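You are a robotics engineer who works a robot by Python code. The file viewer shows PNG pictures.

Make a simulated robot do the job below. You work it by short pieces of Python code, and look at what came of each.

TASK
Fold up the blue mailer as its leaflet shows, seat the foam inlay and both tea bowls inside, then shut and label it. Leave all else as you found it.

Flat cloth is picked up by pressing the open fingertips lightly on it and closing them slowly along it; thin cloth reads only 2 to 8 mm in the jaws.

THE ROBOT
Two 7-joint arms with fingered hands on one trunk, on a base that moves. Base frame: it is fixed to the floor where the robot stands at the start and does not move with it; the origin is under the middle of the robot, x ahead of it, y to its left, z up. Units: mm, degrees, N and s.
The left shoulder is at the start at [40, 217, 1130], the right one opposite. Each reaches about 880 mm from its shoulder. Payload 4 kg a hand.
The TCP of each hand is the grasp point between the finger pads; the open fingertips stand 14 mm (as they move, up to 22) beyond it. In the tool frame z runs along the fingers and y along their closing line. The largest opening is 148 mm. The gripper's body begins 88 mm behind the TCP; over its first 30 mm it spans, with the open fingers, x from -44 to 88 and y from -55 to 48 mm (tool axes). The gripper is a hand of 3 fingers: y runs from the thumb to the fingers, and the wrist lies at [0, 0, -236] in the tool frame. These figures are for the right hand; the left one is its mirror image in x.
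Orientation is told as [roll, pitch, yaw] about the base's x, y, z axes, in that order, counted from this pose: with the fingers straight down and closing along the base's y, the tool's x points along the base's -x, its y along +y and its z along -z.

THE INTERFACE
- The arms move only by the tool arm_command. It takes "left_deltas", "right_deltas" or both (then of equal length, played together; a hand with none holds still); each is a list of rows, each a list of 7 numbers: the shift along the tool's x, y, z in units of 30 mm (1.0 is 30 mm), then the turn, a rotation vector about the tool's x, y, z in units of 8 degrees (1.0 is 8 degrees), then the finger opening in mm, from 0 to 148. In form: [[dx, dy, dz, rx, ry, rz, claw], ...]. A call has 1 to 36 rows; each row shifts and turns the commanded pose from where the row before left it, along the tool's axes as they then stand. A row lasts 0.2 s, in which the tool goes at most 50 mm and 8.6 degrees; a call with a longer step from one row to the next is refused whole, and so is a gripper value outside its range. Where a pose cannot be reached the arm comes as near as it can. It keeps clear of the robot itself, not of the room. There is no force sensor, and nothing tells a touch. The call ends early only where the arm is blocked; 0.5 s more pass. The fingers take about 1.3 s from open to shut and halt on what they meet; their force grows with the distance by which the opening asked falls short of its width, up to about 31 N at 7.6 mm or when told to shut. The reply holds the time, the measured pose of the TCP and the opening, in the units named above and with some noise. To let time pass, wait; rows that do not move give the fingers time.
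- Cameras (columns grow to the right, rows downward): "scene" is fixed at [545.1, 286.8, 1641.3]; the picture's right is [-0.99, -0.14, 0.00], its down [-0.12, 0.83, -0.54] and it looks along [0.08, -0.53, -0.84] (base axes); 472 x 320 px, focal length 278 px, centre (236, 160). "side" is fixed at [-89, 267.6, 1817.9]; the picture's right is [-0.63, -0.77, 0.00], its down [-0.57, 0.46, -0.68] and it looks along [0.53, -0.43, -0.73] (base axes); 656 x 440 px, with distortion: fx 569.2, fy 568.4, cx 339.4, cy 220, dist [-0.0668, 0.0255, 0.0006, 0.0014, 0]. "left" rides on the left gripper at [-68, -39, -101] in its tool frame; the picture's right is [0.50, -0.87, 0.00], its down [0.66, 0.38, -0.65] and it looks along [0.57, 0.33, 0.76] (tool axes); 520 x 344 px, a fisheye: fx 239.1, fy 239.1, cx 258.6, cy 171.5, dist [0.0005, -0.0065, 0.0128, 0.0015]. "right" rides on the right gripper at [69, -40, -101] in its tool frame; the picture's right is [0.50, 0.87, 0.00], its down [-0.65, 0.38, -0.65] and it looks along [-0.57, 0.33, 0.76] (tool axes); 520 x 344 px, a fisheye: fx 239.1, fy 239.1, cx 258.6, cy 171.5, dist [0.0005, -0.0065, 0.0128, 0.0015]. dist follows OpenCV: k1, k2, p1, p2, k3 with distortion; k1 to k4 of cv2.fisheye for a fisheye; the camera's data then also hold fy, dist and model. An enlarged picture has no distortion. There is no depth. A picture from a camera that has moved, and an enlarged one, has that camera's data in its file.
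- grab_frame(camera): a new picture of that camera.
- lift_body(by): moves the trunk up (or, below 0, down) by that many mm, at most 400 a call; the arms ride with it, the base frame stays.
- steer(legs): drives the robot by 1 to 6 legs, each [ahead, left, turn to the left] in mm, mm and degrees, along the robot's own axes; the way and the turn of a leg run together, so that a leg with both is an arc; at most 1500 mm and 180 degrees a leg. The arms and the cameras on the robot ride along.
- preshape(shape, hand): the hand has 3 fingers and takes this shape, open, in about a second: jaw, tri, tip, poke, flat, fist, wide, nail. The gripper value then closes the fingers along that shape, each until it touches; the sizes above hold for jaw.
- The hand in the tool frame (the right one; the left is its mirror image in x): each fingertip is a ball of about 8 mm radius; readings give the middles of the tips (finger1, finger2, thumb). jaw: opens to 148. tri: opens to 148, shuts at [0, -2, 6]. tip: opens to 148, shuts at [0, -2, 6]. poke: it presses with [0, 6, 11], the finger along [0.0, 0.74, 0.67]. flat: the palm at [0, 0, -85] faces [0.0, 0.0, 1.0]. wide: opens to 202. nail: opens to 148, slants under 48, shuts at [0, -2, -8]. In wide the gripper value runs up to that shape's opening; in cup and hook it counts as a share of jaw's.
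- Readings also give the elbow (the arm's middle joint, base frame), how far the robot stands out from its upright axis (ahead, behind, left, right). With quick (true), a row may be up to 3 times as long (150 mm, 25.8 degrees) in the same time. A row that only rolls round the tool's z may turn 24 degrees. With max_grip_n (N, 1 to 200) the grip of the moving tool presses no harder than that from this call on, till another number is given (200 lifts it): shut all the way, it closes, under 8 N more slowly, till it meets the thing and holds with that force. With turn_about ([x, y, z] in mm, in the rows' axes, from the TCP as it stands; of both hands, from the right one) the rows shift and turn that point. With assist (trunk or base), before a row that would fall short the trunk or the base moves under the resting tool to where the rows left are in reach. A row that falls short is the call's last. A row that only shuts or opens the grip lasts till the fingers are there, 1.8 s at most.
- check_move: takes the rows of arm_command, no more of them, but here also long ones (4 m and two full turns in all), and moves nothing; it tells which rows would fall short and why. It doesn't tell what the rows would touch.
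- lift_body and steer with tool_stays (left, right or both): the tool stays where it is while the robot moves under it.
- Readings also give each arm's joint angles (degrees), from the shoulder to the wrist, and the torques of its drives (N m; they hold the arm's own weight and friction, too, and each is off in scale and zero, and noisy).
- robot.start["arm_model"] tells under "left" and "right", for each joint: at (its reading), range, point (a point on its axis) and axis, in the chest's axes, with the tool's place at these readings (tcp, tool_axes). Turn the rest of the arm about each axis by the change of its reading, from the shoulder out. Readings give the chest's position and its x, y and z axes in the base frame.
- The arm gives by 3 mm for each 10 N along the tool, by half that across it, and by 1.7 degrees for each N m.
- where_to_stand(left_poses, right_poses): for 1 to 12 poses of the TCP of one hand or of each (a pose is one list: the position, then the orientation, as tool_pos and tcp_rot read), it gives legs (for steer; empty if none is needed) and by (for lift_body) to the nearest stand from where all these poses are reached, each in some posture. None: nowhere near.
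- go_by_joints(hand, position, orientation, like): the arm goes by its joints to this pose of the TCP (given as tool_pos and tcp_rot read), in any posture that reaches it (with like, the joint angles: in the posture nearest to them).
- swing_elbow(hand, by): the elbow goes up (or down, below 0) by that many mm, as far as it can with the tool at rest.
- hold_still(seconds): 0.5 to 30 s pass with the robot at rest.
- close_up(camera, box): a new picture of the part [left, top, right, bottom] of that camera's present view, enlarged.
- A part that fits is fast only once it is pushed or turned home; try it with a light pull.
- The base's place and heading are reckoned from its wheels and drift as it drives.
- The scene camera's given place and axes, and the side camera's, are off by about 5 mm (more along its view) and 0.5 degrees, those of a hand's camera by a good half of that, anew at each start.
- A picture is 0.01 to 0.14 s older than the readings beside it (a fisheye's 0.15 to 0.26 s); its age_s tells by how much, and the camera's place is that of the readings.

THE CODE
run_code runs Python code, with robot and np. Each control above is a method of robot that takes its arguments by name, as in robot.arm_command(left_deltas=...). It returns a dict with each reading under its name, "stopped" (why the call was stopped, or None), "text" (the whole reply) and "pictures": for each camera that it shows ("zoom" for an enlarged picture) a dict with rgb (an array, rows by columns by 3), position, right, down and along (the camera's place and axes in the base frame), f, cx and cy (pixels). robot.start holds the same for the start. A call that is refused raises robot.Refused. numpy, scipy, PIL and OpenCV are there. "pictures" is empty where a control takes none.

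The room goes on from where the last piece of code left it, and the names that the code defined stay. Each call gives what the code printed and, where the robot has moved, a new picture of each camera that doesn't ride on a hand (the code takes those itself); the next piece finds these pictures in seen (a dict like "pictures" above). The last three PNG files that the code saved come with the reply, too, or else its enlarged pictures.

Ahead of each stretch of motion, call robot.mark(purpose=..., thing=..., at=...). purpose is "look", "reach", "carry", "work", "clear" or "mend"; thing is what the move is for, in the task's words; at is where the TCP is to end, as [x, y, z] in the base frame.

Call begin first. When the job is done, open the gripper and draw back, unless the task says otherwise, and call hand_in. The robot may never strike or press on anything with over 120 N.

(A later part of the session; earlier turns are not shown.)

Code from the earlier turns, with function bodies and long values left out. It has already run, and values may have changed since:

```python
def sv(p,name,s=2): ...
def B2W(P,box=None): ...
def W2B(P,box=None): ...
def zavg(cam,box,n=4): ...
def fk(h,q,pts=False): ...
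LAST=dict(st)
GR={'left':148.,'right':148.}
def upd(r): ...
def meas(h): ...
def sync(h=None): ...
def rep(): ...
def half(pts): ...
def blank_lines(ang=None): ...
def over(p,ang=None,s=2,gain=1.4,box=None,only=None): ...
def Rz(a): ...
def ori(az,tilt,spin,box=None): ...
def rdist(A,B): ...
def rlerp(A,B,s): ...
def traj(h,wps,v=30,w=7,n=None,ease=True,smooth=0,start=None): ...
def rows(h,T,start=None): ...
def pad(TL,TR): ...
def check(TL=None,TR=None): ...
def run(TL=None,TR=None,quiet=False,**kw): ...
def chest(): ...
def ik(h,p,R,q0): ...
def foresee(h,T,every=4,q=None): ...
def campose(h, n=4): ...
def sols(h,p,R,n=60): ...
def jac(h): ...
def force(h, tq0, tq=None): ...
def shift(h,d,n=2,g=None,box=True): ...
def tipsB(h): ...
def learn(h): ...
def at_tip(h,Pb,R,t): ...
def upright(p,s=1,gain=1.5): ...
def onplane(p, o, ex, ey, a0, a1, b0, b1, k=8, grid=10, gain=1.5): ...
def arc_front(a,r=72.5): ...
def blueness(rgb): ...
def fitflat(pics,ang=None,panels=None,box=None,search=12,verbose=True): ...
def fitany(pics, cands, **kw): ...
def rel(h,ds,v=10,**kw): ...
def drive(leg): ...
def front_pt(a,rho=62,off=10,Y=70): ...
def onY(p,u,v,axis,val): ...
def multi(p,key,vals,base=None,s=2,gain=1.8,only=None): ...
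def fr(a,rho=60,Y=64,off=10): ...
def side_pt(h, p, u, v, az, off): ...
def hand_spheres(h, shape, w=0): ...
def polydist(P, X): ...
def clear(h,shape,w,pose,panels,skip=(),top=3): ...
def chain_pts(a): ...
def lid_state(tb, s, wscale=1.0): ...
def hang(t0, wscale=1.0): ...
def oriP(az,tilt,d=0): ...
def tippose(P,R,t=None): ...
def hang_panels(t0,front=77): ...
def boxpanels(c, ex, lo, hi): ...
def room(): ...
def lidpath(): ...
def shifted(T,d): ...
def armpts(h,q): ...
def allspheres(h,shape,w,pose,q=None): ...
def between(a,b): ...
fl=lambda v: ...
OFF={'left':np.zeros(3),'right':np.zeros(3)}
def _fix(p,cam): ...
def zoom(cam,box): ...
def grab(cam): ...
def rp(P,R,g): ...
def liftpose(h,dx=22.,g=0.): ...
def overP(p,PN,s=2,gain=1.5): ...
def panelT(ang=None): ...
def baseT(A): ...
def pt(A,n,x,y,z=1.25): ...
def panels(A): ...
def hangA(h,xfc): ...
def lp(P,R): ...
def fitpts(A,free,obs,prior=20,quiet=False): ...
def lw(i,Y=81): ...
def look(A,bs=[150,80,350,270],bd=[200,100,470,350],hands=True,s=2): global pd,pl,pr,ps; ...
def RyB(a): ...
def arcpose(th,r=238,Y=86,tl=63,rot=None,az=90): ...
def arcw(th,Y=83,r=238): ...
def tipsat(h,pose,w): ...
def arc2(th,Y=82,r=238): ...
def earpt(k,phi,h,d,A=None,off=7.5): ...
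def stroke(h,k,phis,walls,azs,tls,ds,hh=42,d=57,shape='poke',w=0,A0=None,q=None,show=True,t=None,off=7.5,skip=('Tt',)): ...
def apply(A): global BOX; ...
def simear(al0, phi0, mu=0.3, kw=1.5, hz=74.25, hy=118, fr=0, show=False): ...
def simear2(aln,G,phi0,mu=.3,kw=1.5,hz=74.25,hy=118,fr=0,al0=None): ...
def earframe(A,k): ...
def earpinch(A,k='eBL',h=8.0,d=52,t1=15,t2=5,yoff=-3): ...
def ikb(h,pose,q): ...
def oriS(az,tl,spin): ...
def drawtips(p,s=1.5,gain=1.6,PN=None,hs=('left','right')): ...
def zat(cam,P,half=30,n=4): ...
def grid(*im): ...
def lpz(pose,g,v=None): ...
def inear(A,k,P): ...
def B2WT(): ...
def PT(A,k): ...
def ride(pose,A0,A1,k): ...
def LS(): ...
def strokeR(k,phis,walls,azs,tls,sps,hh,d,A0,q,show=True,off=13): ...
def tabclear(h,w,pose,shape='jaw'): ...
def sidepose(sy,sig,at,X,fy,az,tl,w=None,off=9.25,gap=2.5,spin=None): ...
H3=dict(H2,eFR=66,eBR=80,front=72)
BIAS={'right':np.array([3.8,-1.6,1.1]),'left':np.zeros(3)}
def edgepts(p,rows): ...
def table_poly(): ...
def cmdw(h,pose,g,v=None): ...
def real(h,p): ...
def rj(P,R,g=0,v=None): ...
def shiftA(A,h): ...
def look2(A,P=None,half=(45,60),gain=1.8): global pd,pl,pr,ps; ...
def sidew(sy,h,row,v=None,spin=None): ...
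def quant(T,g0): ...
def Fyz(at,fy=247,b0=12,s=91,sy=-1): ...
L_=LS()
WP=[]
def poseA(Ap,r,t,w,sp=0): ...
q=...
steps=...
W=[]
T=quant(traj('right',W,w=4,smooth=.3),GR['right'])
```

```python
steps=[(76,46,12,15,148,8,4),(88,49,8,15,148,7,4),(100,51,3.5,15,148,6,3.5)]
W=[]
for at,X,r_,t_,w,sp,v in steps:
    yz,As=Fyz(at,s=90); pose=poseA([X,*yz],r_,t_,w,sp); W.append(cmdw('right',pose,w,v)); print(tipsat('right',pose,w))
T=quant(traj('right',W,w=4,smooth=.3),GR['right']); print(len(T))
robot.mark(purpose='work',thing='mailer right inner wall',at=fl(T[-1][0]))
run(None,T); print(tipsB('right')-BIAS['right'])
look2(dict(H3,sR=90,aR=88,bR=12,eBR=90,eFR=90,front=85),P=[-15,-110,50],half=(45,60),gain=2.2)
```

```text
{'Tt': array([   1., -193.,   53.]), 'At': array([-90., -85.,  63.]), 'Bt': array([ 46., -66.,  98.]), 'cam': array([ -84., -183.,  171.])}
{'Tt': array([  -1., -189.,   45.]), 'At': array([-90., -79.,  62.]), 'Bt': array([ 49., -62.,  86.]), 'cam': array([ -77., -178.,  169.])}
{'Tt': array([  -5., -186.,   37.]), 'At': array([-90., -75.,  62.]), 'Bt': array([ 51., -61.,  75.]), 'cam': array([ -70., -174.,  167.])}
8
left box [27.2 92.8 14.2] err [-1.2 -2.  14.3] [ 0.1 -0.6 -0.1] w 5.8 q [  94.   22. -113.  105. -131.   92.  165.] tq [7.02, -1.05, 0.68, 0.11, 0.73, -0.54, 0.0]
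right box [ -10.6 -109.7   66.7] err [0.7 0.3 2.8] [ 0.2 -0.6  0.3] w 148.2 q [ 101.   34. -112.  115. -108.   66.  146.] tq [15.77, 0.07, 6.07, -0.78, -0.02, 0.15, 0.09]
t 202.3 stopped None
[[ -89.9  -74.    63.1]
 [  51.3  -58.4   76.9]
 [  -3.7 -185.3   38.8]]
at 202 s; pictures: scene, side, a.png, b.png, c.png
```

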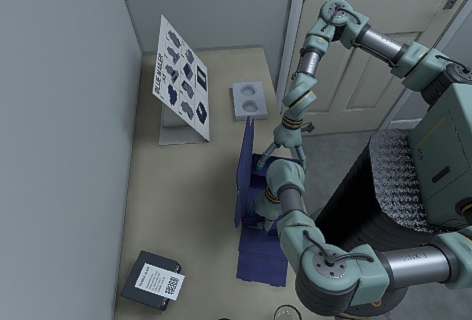

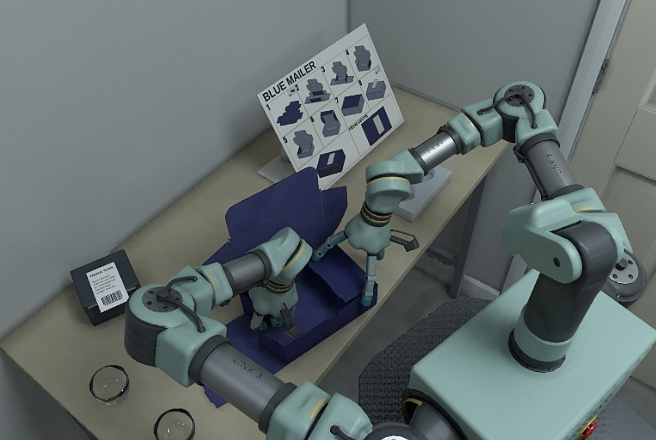

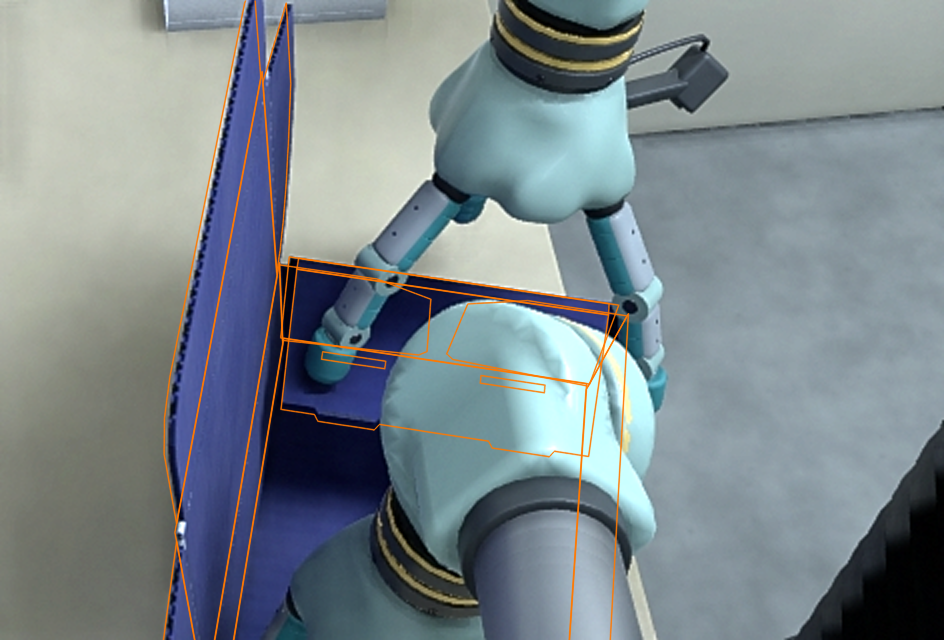

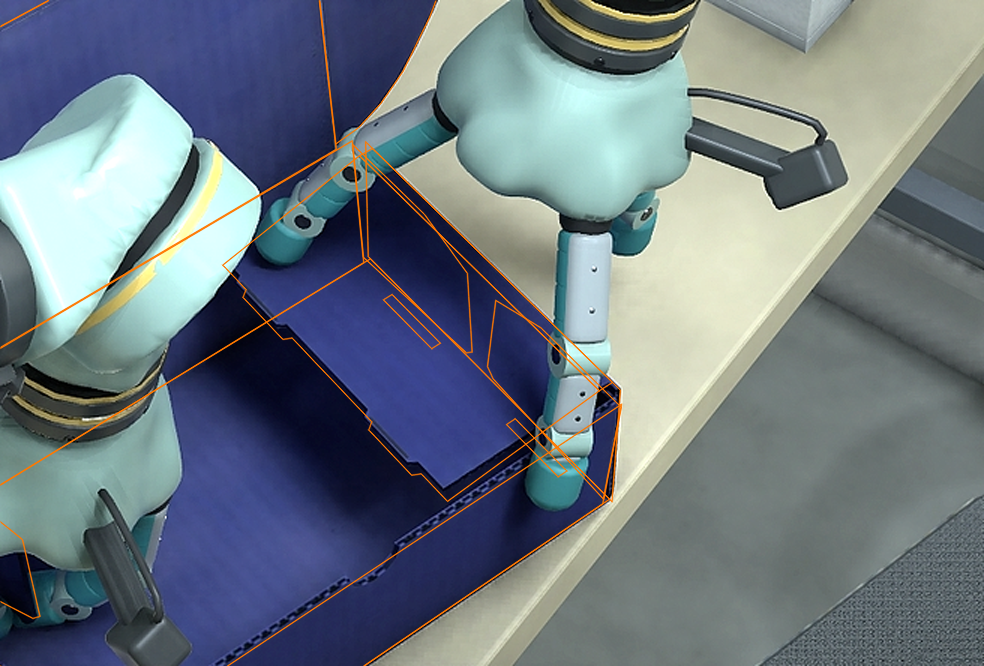

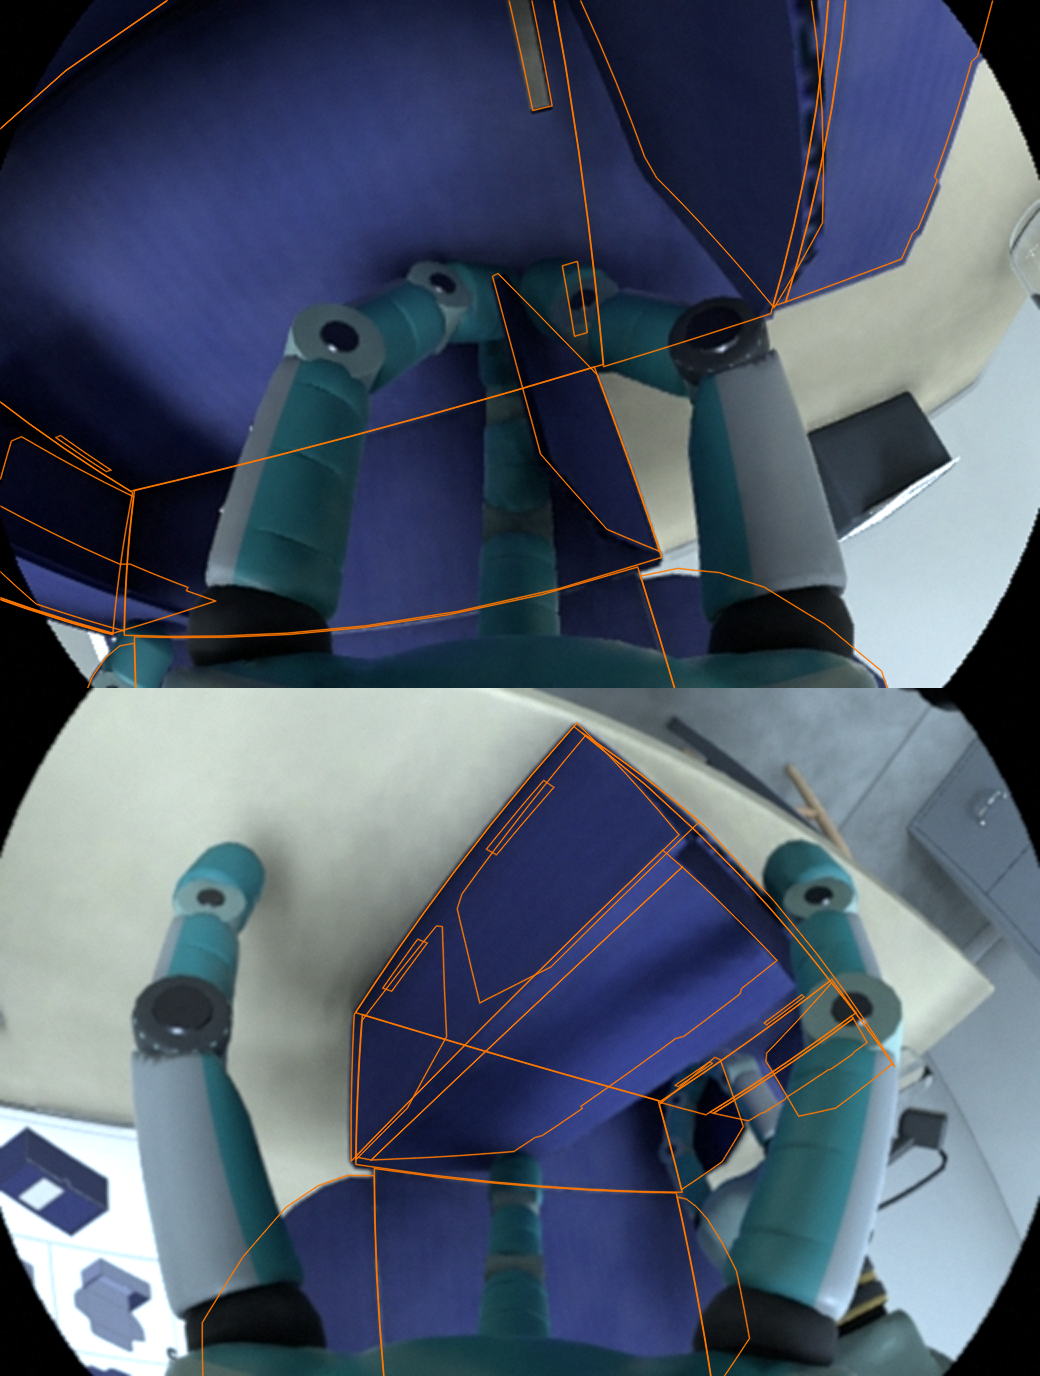

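```python
steps=[(101,51,-7,15,148,3,6),(102,48,-8,18,118,1,7),(103,42,-7,21,92,0,7),(105,39,0,22,83,0,5)]
W=[]
for at,X,r_,t_,w,sp,v in steps:
    yz,As=Fyz(at,s=90); pose=poseA([X,*yz],r_,t_,w,sp); W.append(cmdw('right',pose,w,v)); print(tipsat('right',pose,w))
T=quant(traj('right',W,w=4,smooth=.3),GR['right']); print(len(T),[round(t[2]) for t in T])
robot.mark(purpose='work',thing='mailer right inner wall',at=fl(T[-1][0]))
run(None,T); print(tipsB('right')-BIAS['right'])
look2(dict(H3,sR=90,aR=88,bR=15,eBR=90,eFR=90,front=84),P=[-15,-110,50],half=(45,50),gain=2.2)
```

```text
{'Tt': array([ -17., -183.,   49.]), 'At': array([-90., -68.,  89.]), 'Bt': array([ 51., -61.,  74.]), 'cam': array([ -55., -168.,  189.])}
{'Tt': array([ -12., -158.,   49.]), 'At': array([-67., -63.,  88.]), 'Bt': array([ 48., -61.,  73.]), 'cam': array([ -46., -162.,  186.])}
{'Tt': array([  -8., -137.,   49.]), 'At': array([-51., -61.,  83.]), 'Bt': array([ 42., -61.,  72.]), 'cam': array([ -44., -159.,  180.])}
{'Tt': array([  -4., -130.,   42.]), 'At': array([-47., -61.,  70.]), 'Bt': array([ 39., -61.,  70.]), 'cam': array([ -56., -159.,  166.])}
10 [148, 148, 148, 148, 132, 116, 97, 88, 83, 83]
left box [27.2 92.8 14.2] err [-1.2 -2.  14.3] [ 0.1 -0.6 -0.1] w 5.8 q [  94.   22. -113.  105. -131.   92.  165.] tq [6.8, -1.32, 0.54, -0.16, 0.75, -0.49, 0.0]
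right box [  0.5 -87.7  67.9] err [ 0.9 -0.5  1.6] [0.3 0.1 0.2] w 86.8 q [  97.   35. -108.  109.  -99.   63.  144.] tq [16.42, 0.14, 6.44, -0.17, -0.03, -0.05, 0.02]
t 204.9 stopped None
[[ -46.8  -59.9   70.7]
 [  40.4  -59.9   71.2]
 [  -2.9 -132.3   40.9]]
at 205 s; pictures: scene, side, a.png, b.png, c.png
```

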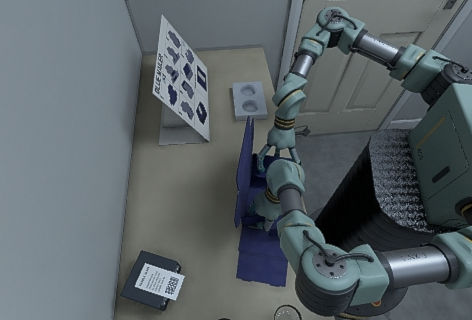

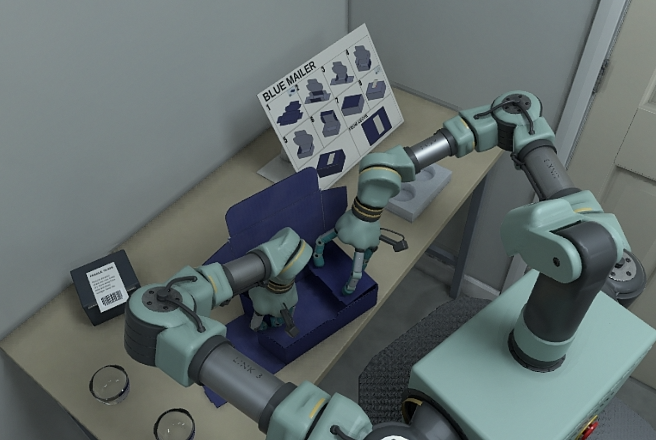

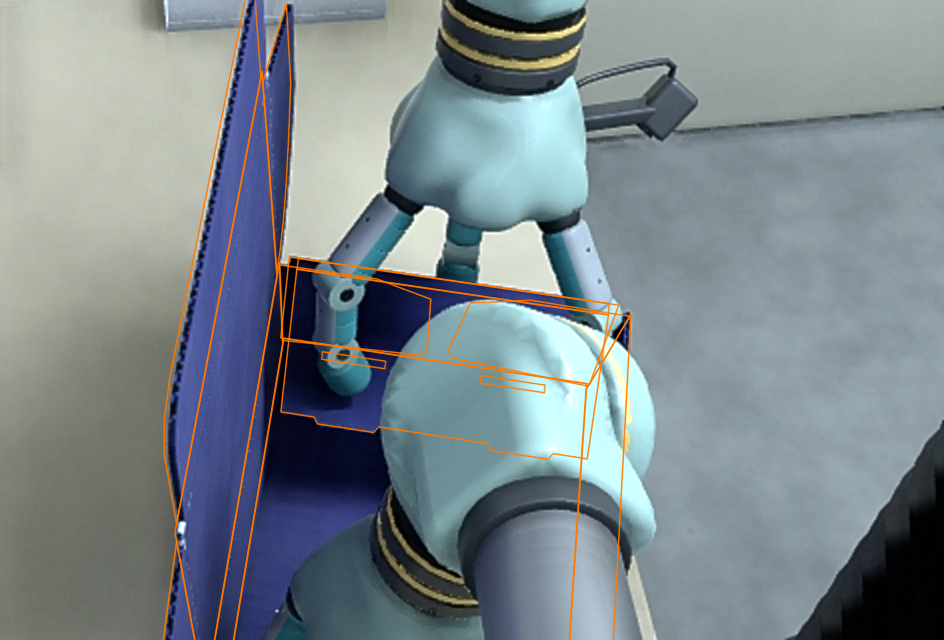

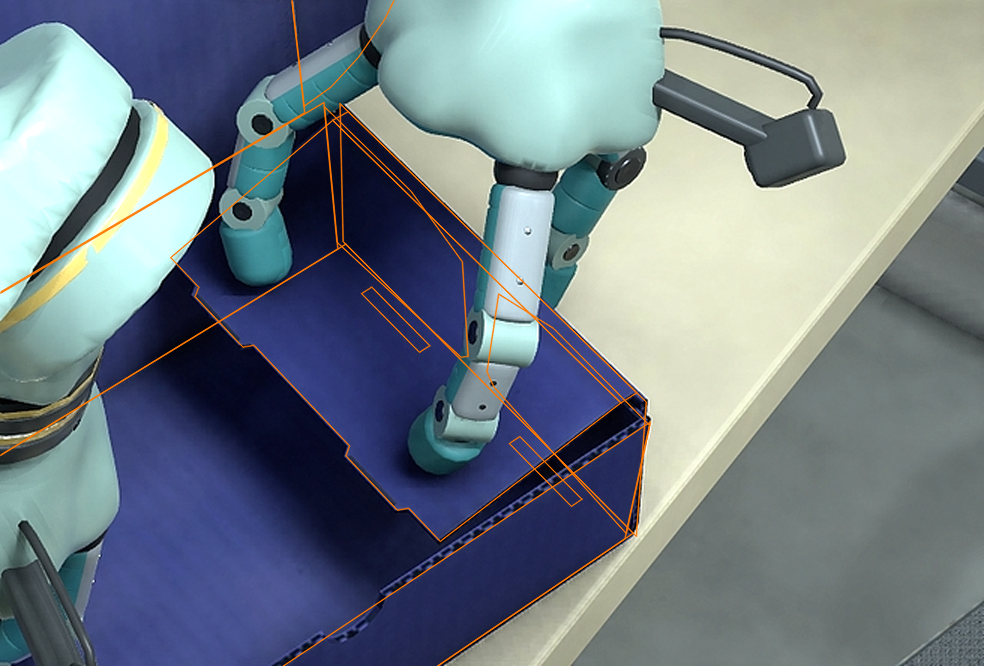

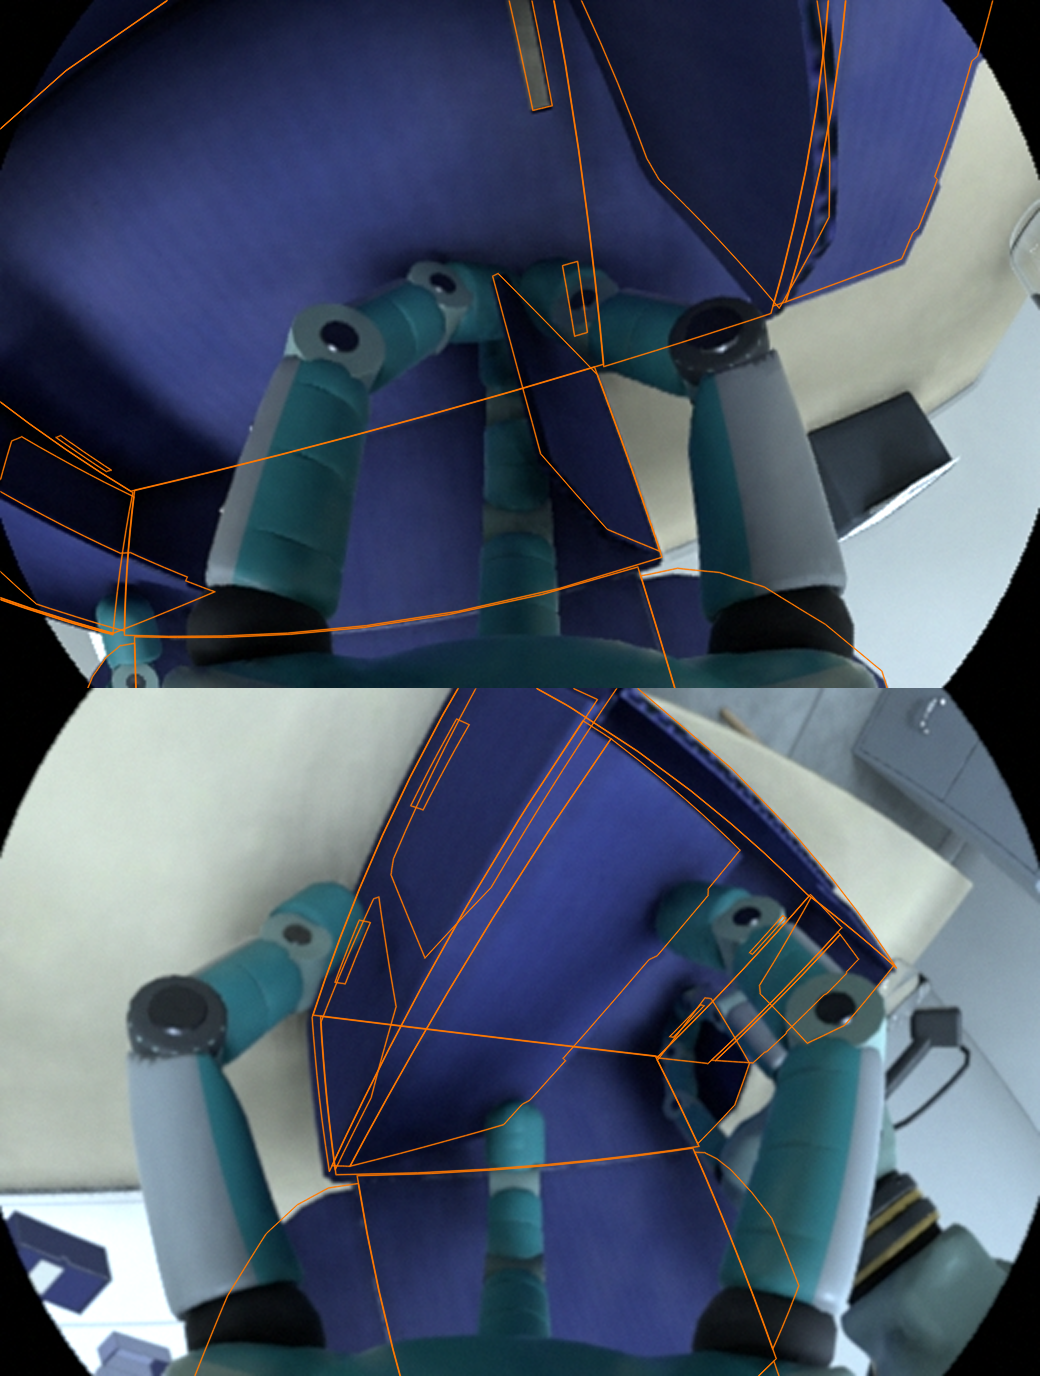

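```python
rows_=[(90,115,-3,247,-90,17,None,9.25),(90,128,-3,247,-90,12,None,9.25),(90,142,-3,247,-90,8,None,9.25),(90,156,-3,247,-90,4.5,None,9.25)]
T=quant(traj('right',[sidew(-1,'right',r_,5) for r_ in rows_],w=4,smooth=.3),GR['right']); print(len(T),[round(t[2]) for t in T])
robot.mark(purpose='work',thing='mailer right inner wall',at=fl(T[-1][0]))
run(None,T); print(tipsB('right')-BIAS['right'])
look2(dict(H3,sR=90,aR=90,bR=66,eBR=90,eFR=90,front=84),P=[-15,-110,40],half=(45,45),gain=2.4)
```

```text
9 [83, 79, 74, 70, 65, 60, 54, 47, 47]
left box [27.2 92.9 14.2] err [-1.2 -1.9 14.3] [ 0.3 -0.5 -0. ] w 5.8 q [  94.   22. -113.  105. -131.   92.  165.] tq [6.79, -1.34, 0.81, -0.01, 0.7, -0.74, 0.03]
right box [   1.3 -104.2   40.6] err [ 0.7 -4.4  3.5] [-0.1 -0.1 -0.2] w 35.4 q [ 102.   24. -117.  106. -105.   73.  149.] tq [15.89, -2.44, 7.04, -0.47, 0.13, -1.26, -0.07]
t 207.3 stopped None
[[ -16.8  -91.9   39.7]
 [  12.2  -91.8   39.3]
 [  -3.1 -124.6   34.5]]
at 208 s; pictures: scene, side, a.png, b.png, c.png
```

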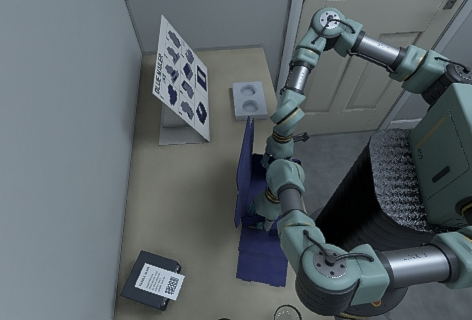

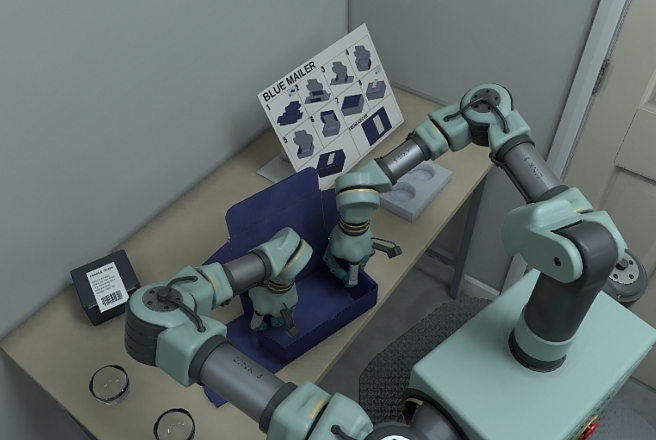

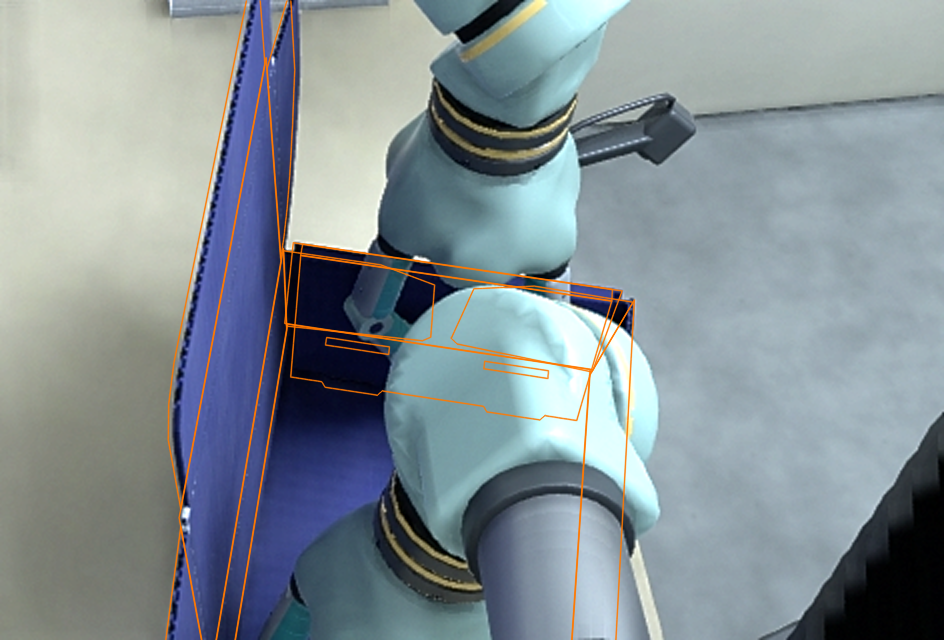

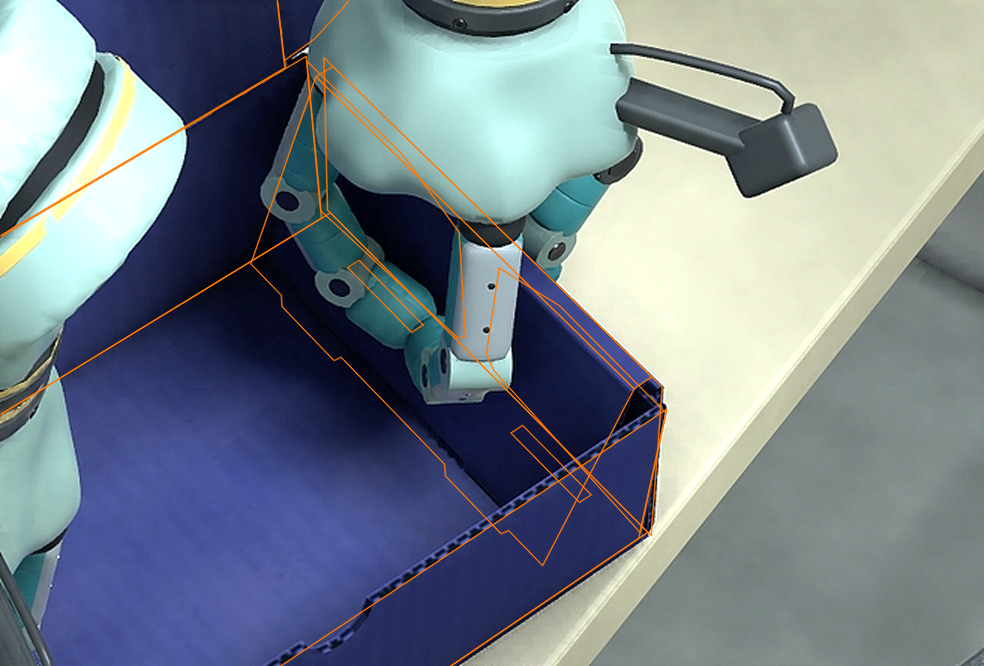

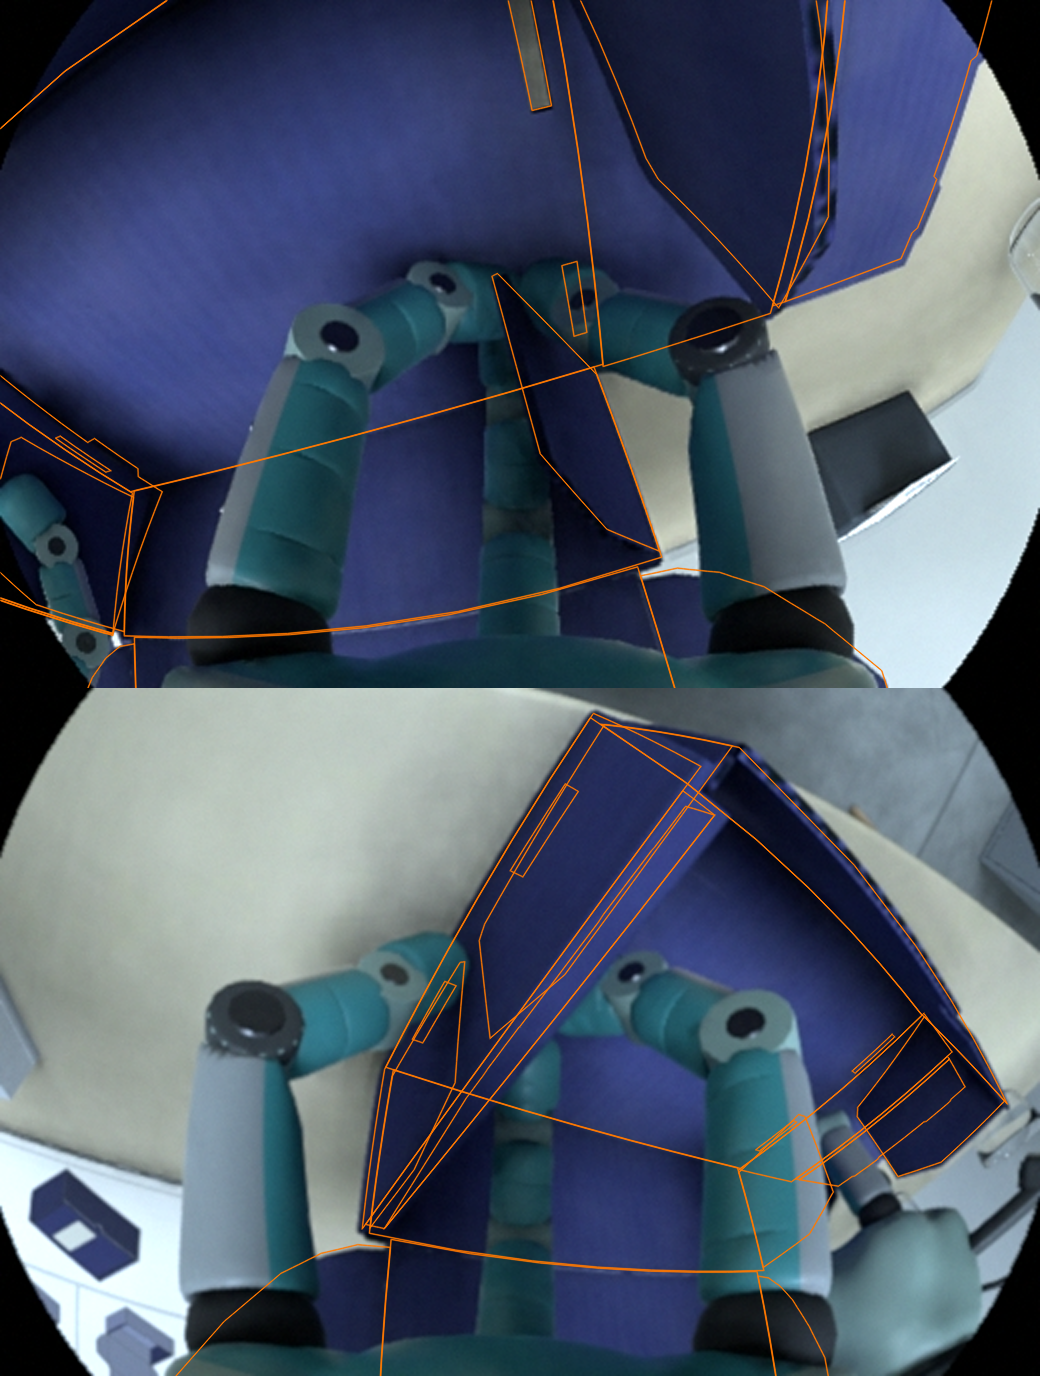

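```python
def fresh():
    r=robot.grab_frame(camera='scene'); upd({k:v for k,v in r.items() if k not in('stopped','text')}); return r
r=fresh(); print([k for k in r.keys()]); rep(); print(LAST['right_fingertips'],tipsB('right')-BIAS['right'])
p=zat('side',B2W([-25,-105,30]),32); 
A=dict(H3,sR=90,aR=90,bR=76,eBR=90,eFR=90,front=84)
sv(over(p,False,1.6,3.5),'a.png',1); sv(overP(p,panels(A),1.6,3.5),'b.png',1)
p2=zavg('left',[0,170,130,330]); sv(overP(p2,panels(A),1.6,3.5),'c.png',1)
```

```text
['stopped', 'text', 'taken', 'pictures']
left box [27.2 92.9 14.2] err [-1.2 -1.9 14.3] [ 0.3 -0.5 -0. ] w 5.8 q [  94.   22. -113.  105. -131.   92.  165.] tq [6.79, -1.34, 0.81, -0.01, 0.7, -0.74, 0.03]
right box [   1.3 -104.2   40.6] err [ 0.7 -4.4  3.5] [-0.1 -0.1 -0.2] w 35.4 q [ 102.   24. -117.  106. -105.   73.  149.] tq [15.89, -2.44, 7.04, -0.47, 0.13, -1.26, -0.07]
t 207.3 stopped None
[[14.4, 10.7, 0.6], [-14.6, 10.8, 1.1], [0.6, -22.3, 3.3]] [[ -16.8  -91.9   39.7]
 [  12.2  -91.8   39.3]
 [  -3.1 -124.6   34.5]]
at 208 s; pictures: a.png, b.png, c.png
```

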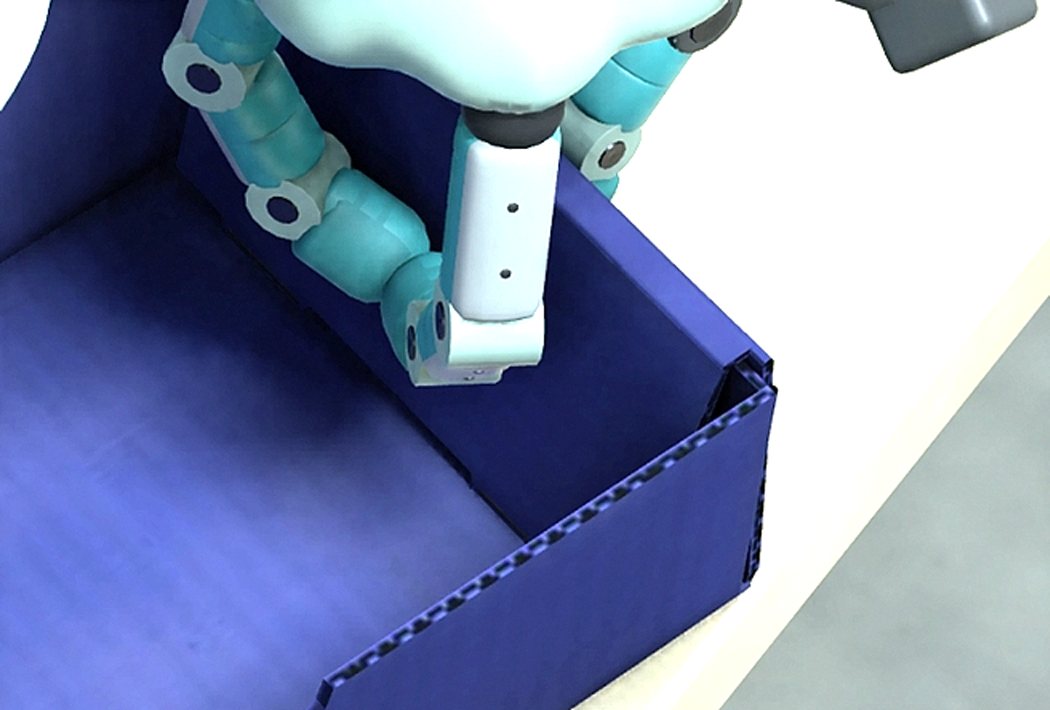

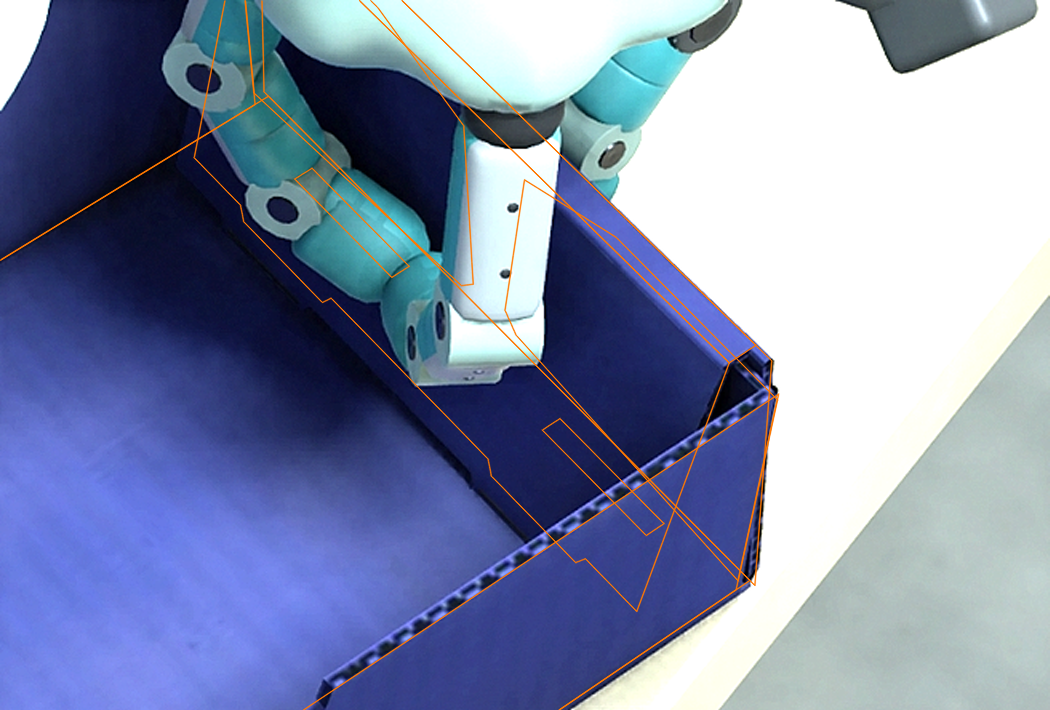

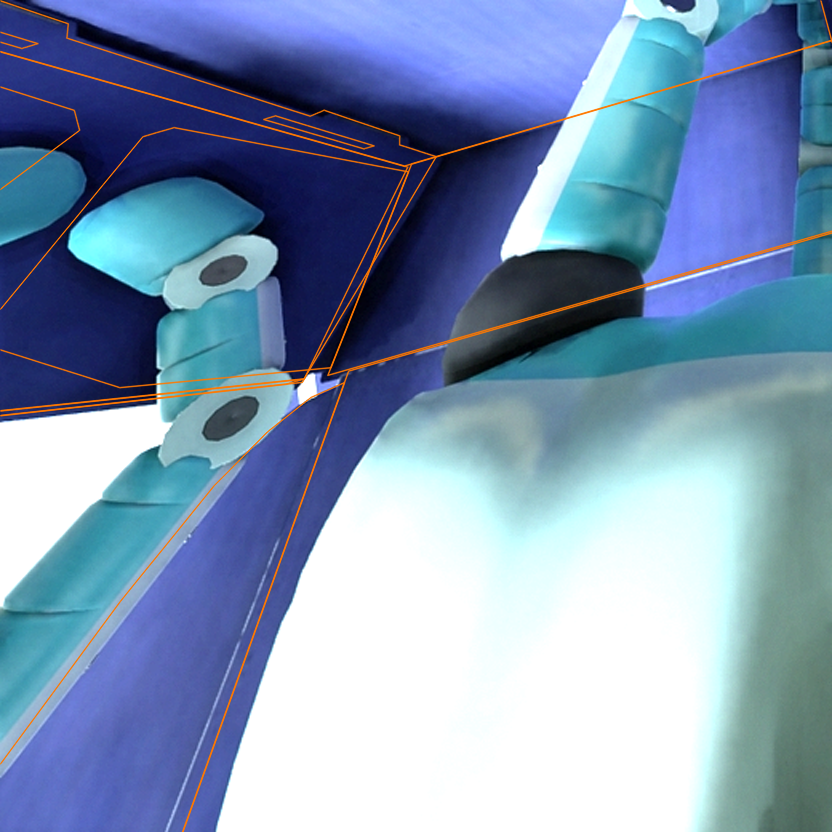

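```python
R0_=ori(-90,0,0)
def wallpinch(h,sy,X,ztip,Ytcp,R): return (B2W([X,sy*Ytcp,ztip+5.5]),R)
W=[cmdw('right',wallpinch('right',-1,-3,28,105,ori(-90,2,0)),34,4),cmdw('right',wallpinch('right',-1,-3,25,110,R0_),0,2.5)]
T=quant(traj('right',W,w=4,smooth=.3,n=6),GR['right']); T.append(T[-1]); print(len(T),[round(t[2]) for t in T])
robot.mark(purpose='work',thing='mailer right inner wall',at=fl(T[-1][0]))
r=run(None,T); print(tipsB('right')-BIAS['right']); print(r['text'][:300])
p=zat('side',B2W([-25,-105,30]),32); 
A=dict(H3,sR=90,aR=90,bR=90,eBR=90,eFR=90,front=84)
sv(over(p,False,1.6,3.5),'a.png',1); sv(overP(p,panels(A),1.6,3.5),'b.png',1)
p2=zavg('left',[0,170,130,330]); sv(overP(p2,panels(A),1.2,3.5),'c.png',1)
```

```text
7 [47, 39, 30, 16, 5, 0, 0]
left box [27.3 92.9 14.2] err [-1.1 -1.9 14.3] [ 0.1 -0.5 -0.2] w 5.8 q [  94.   22. -113.  105. -131.   92.  165.] tq [7.2, -0.74, 0.6, -0.31, 0.72, -0.5, -0.02]
right box [   0.4 -111.2   32.1] err [-0.1 -0.3  1.5] [-0.2 -0.1  0. ] w 23.0 q [ 102.   22. -119.  104. -106.   75.  149.] tq [18.7, -0.13, 6.57, -0.15, -0.09, -0.14, -0.01]
t 209.5 stopped None
[[  -8.3 -103.9   31.8]
 [   1.7 -104.1   32.7]
 [  -3.1 -123.1   28.1]]
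t: 209.5
left_tool_pos: [507.1, -19.5, 816.2]
left_tcp_rot: [-6.5, 12.8, -164.6]
left_width: 5.8
left_shape: jaw
left_fingertips: [[-5.4, 5.1, 2.9], [5.4, 3.5, 3.8], [0.2, -7.8, 3.8]]
left_joint angles: [94.4, 22.1, -112.8, 105.1, -131.1, 92.1, 164.9]
left_joint torques: [7.2, -0.74, 0.6, -0.31, 0.7
at 210 s; pictures: scene, side, a.png, b.png, c.png
```

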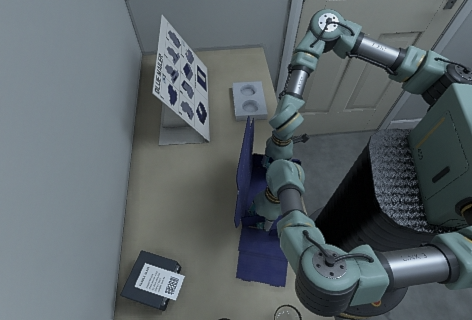

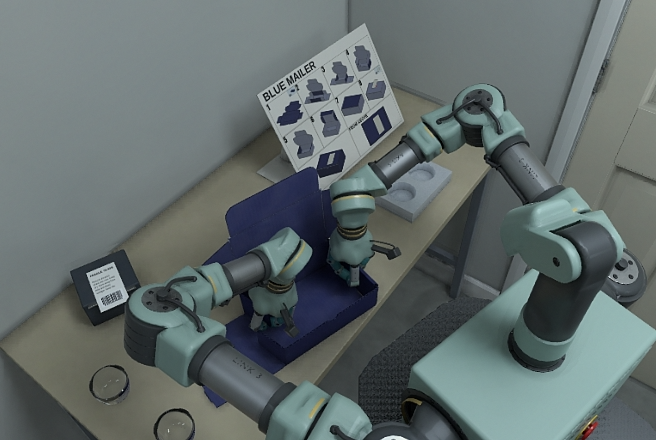

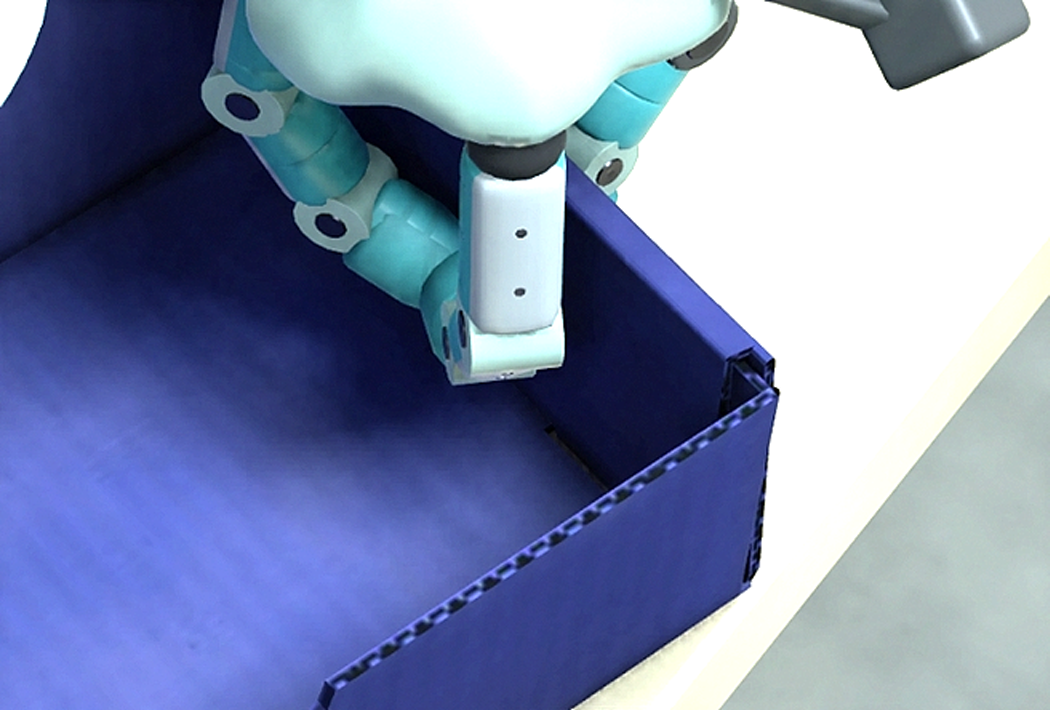

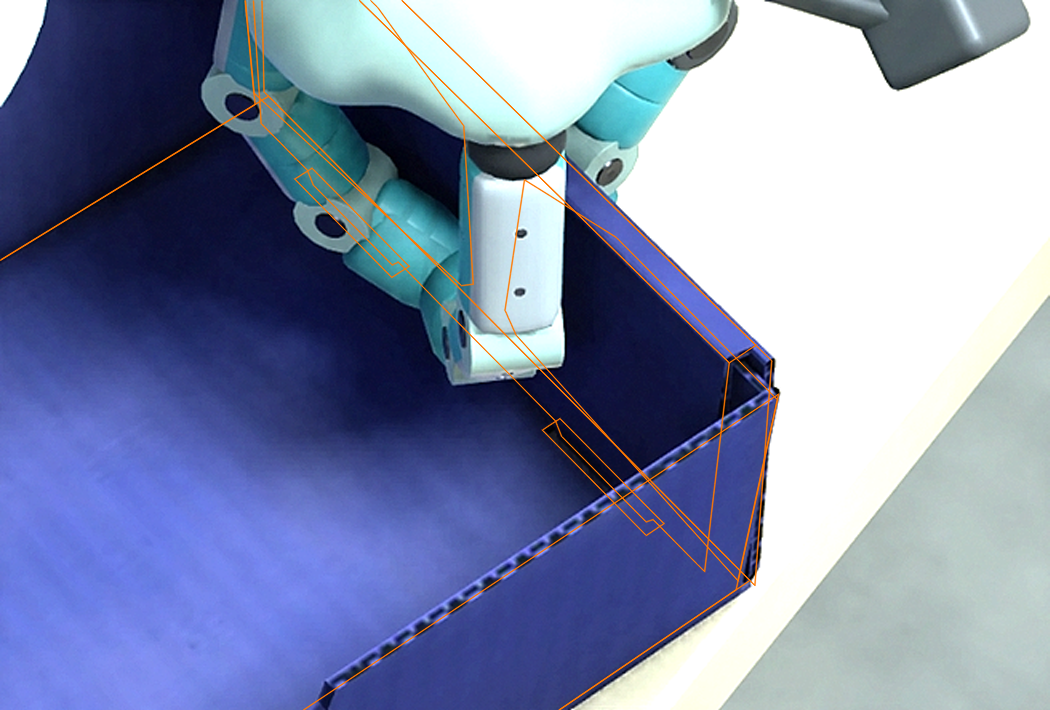

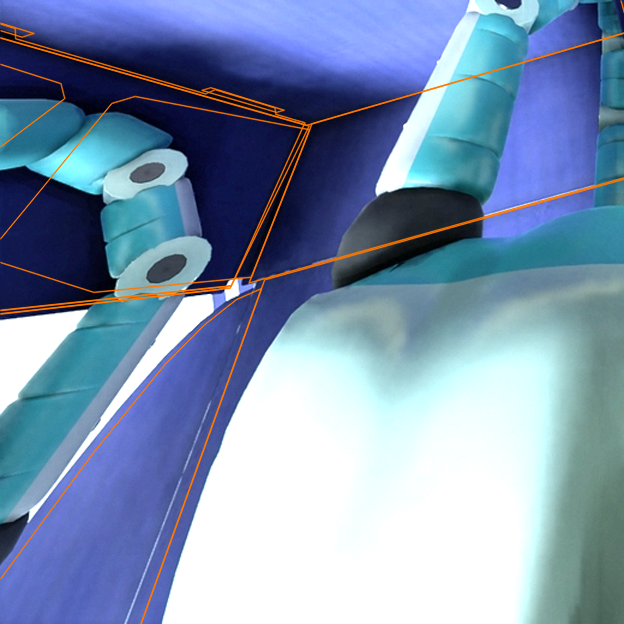

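```python
print(r['text'][-900:]); print([k for k in r.keys()])
p=zat('side',B2W([-38,-111,3]),9,8); a=over(p,False,1,6.0); b=overP(p,panels(A),1,6.0)
p=zat('side',B2W([-75,-114,73]),9,8); c=over(p,False,1,4.0); d=overP(p,panels(A),1,4.0)
sv(grid(a,b,c,d),'a.png',1)
```

```text
rtips: [[-5.4, 5.1, 2.9], [5.4, 3.5, 3.8], [0.2, -7.8, 3.8]]
left_joint angles: [94.4, 22.1, -112.8, 105.1, -131.1, 92.1, 164.9]
left_joint torques: [7.2, -0.74, 0.6, -0.31, 0.72, -0.5, -0.02]
left_elbow: [399.8, 193.9, 1149.9]
right_tool_pos: [475.2, -222.8, 834.1]
right_tcp_rot: [-0.2, -0.1, -1.4]
right_width: 23.0
right_shape: jaw
right_fingertips: [[4.9, 5.7, -0.8], [-5.1, 5.5, -1.7], [-0.3, -13.5, 2.9]]
right_joint angles: [102.0, 21.7, -118.9, 104.5, -105.9, 75.4, 148.9]
right_joint torques: [18.7, -0.13, 6.57, -0.15, -0.09, -0.14, -0.01]
right_elbow: [397.5, -459.4, 1191.5]
right joints allow a turn about the tool's z of: [60.0, -320.0]
trunk travel left (down, up): [-303.0, 203.0]
robot x, y, heading: [13.2, -136.1, -0.0]
stands out: [543.0, 276.0, 397.0, 399.0]
chest position: [12.3, -135.5, 1132.1]
chest axes: [[1.0, -0.001, -0.002], [0.001, 1.0, 0.0006], [0.002, -0.0006, 1.0]]
['stopped', 'text', 't', 'left_tool_pos', 'left_tcp_rot', 'left_width', 'left_shape', 'left_fingertips', 'left_joint angles', 'left_joint torques', 'left_elbow', 'right_tool_pos', 'right_tcp_rot', 'right_width', 'right_shape', 'right_fingertips', 'right_joint angles', 'right_joint torques', 'right_elbow', "right joints allow a turn about the tool's z of", 'trunk travel left (down, up)', 'robot x, y, heading', 'stands out', 'chest position', 'chest axes', 'pictures']
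at 210 s; pictures: a.png
```

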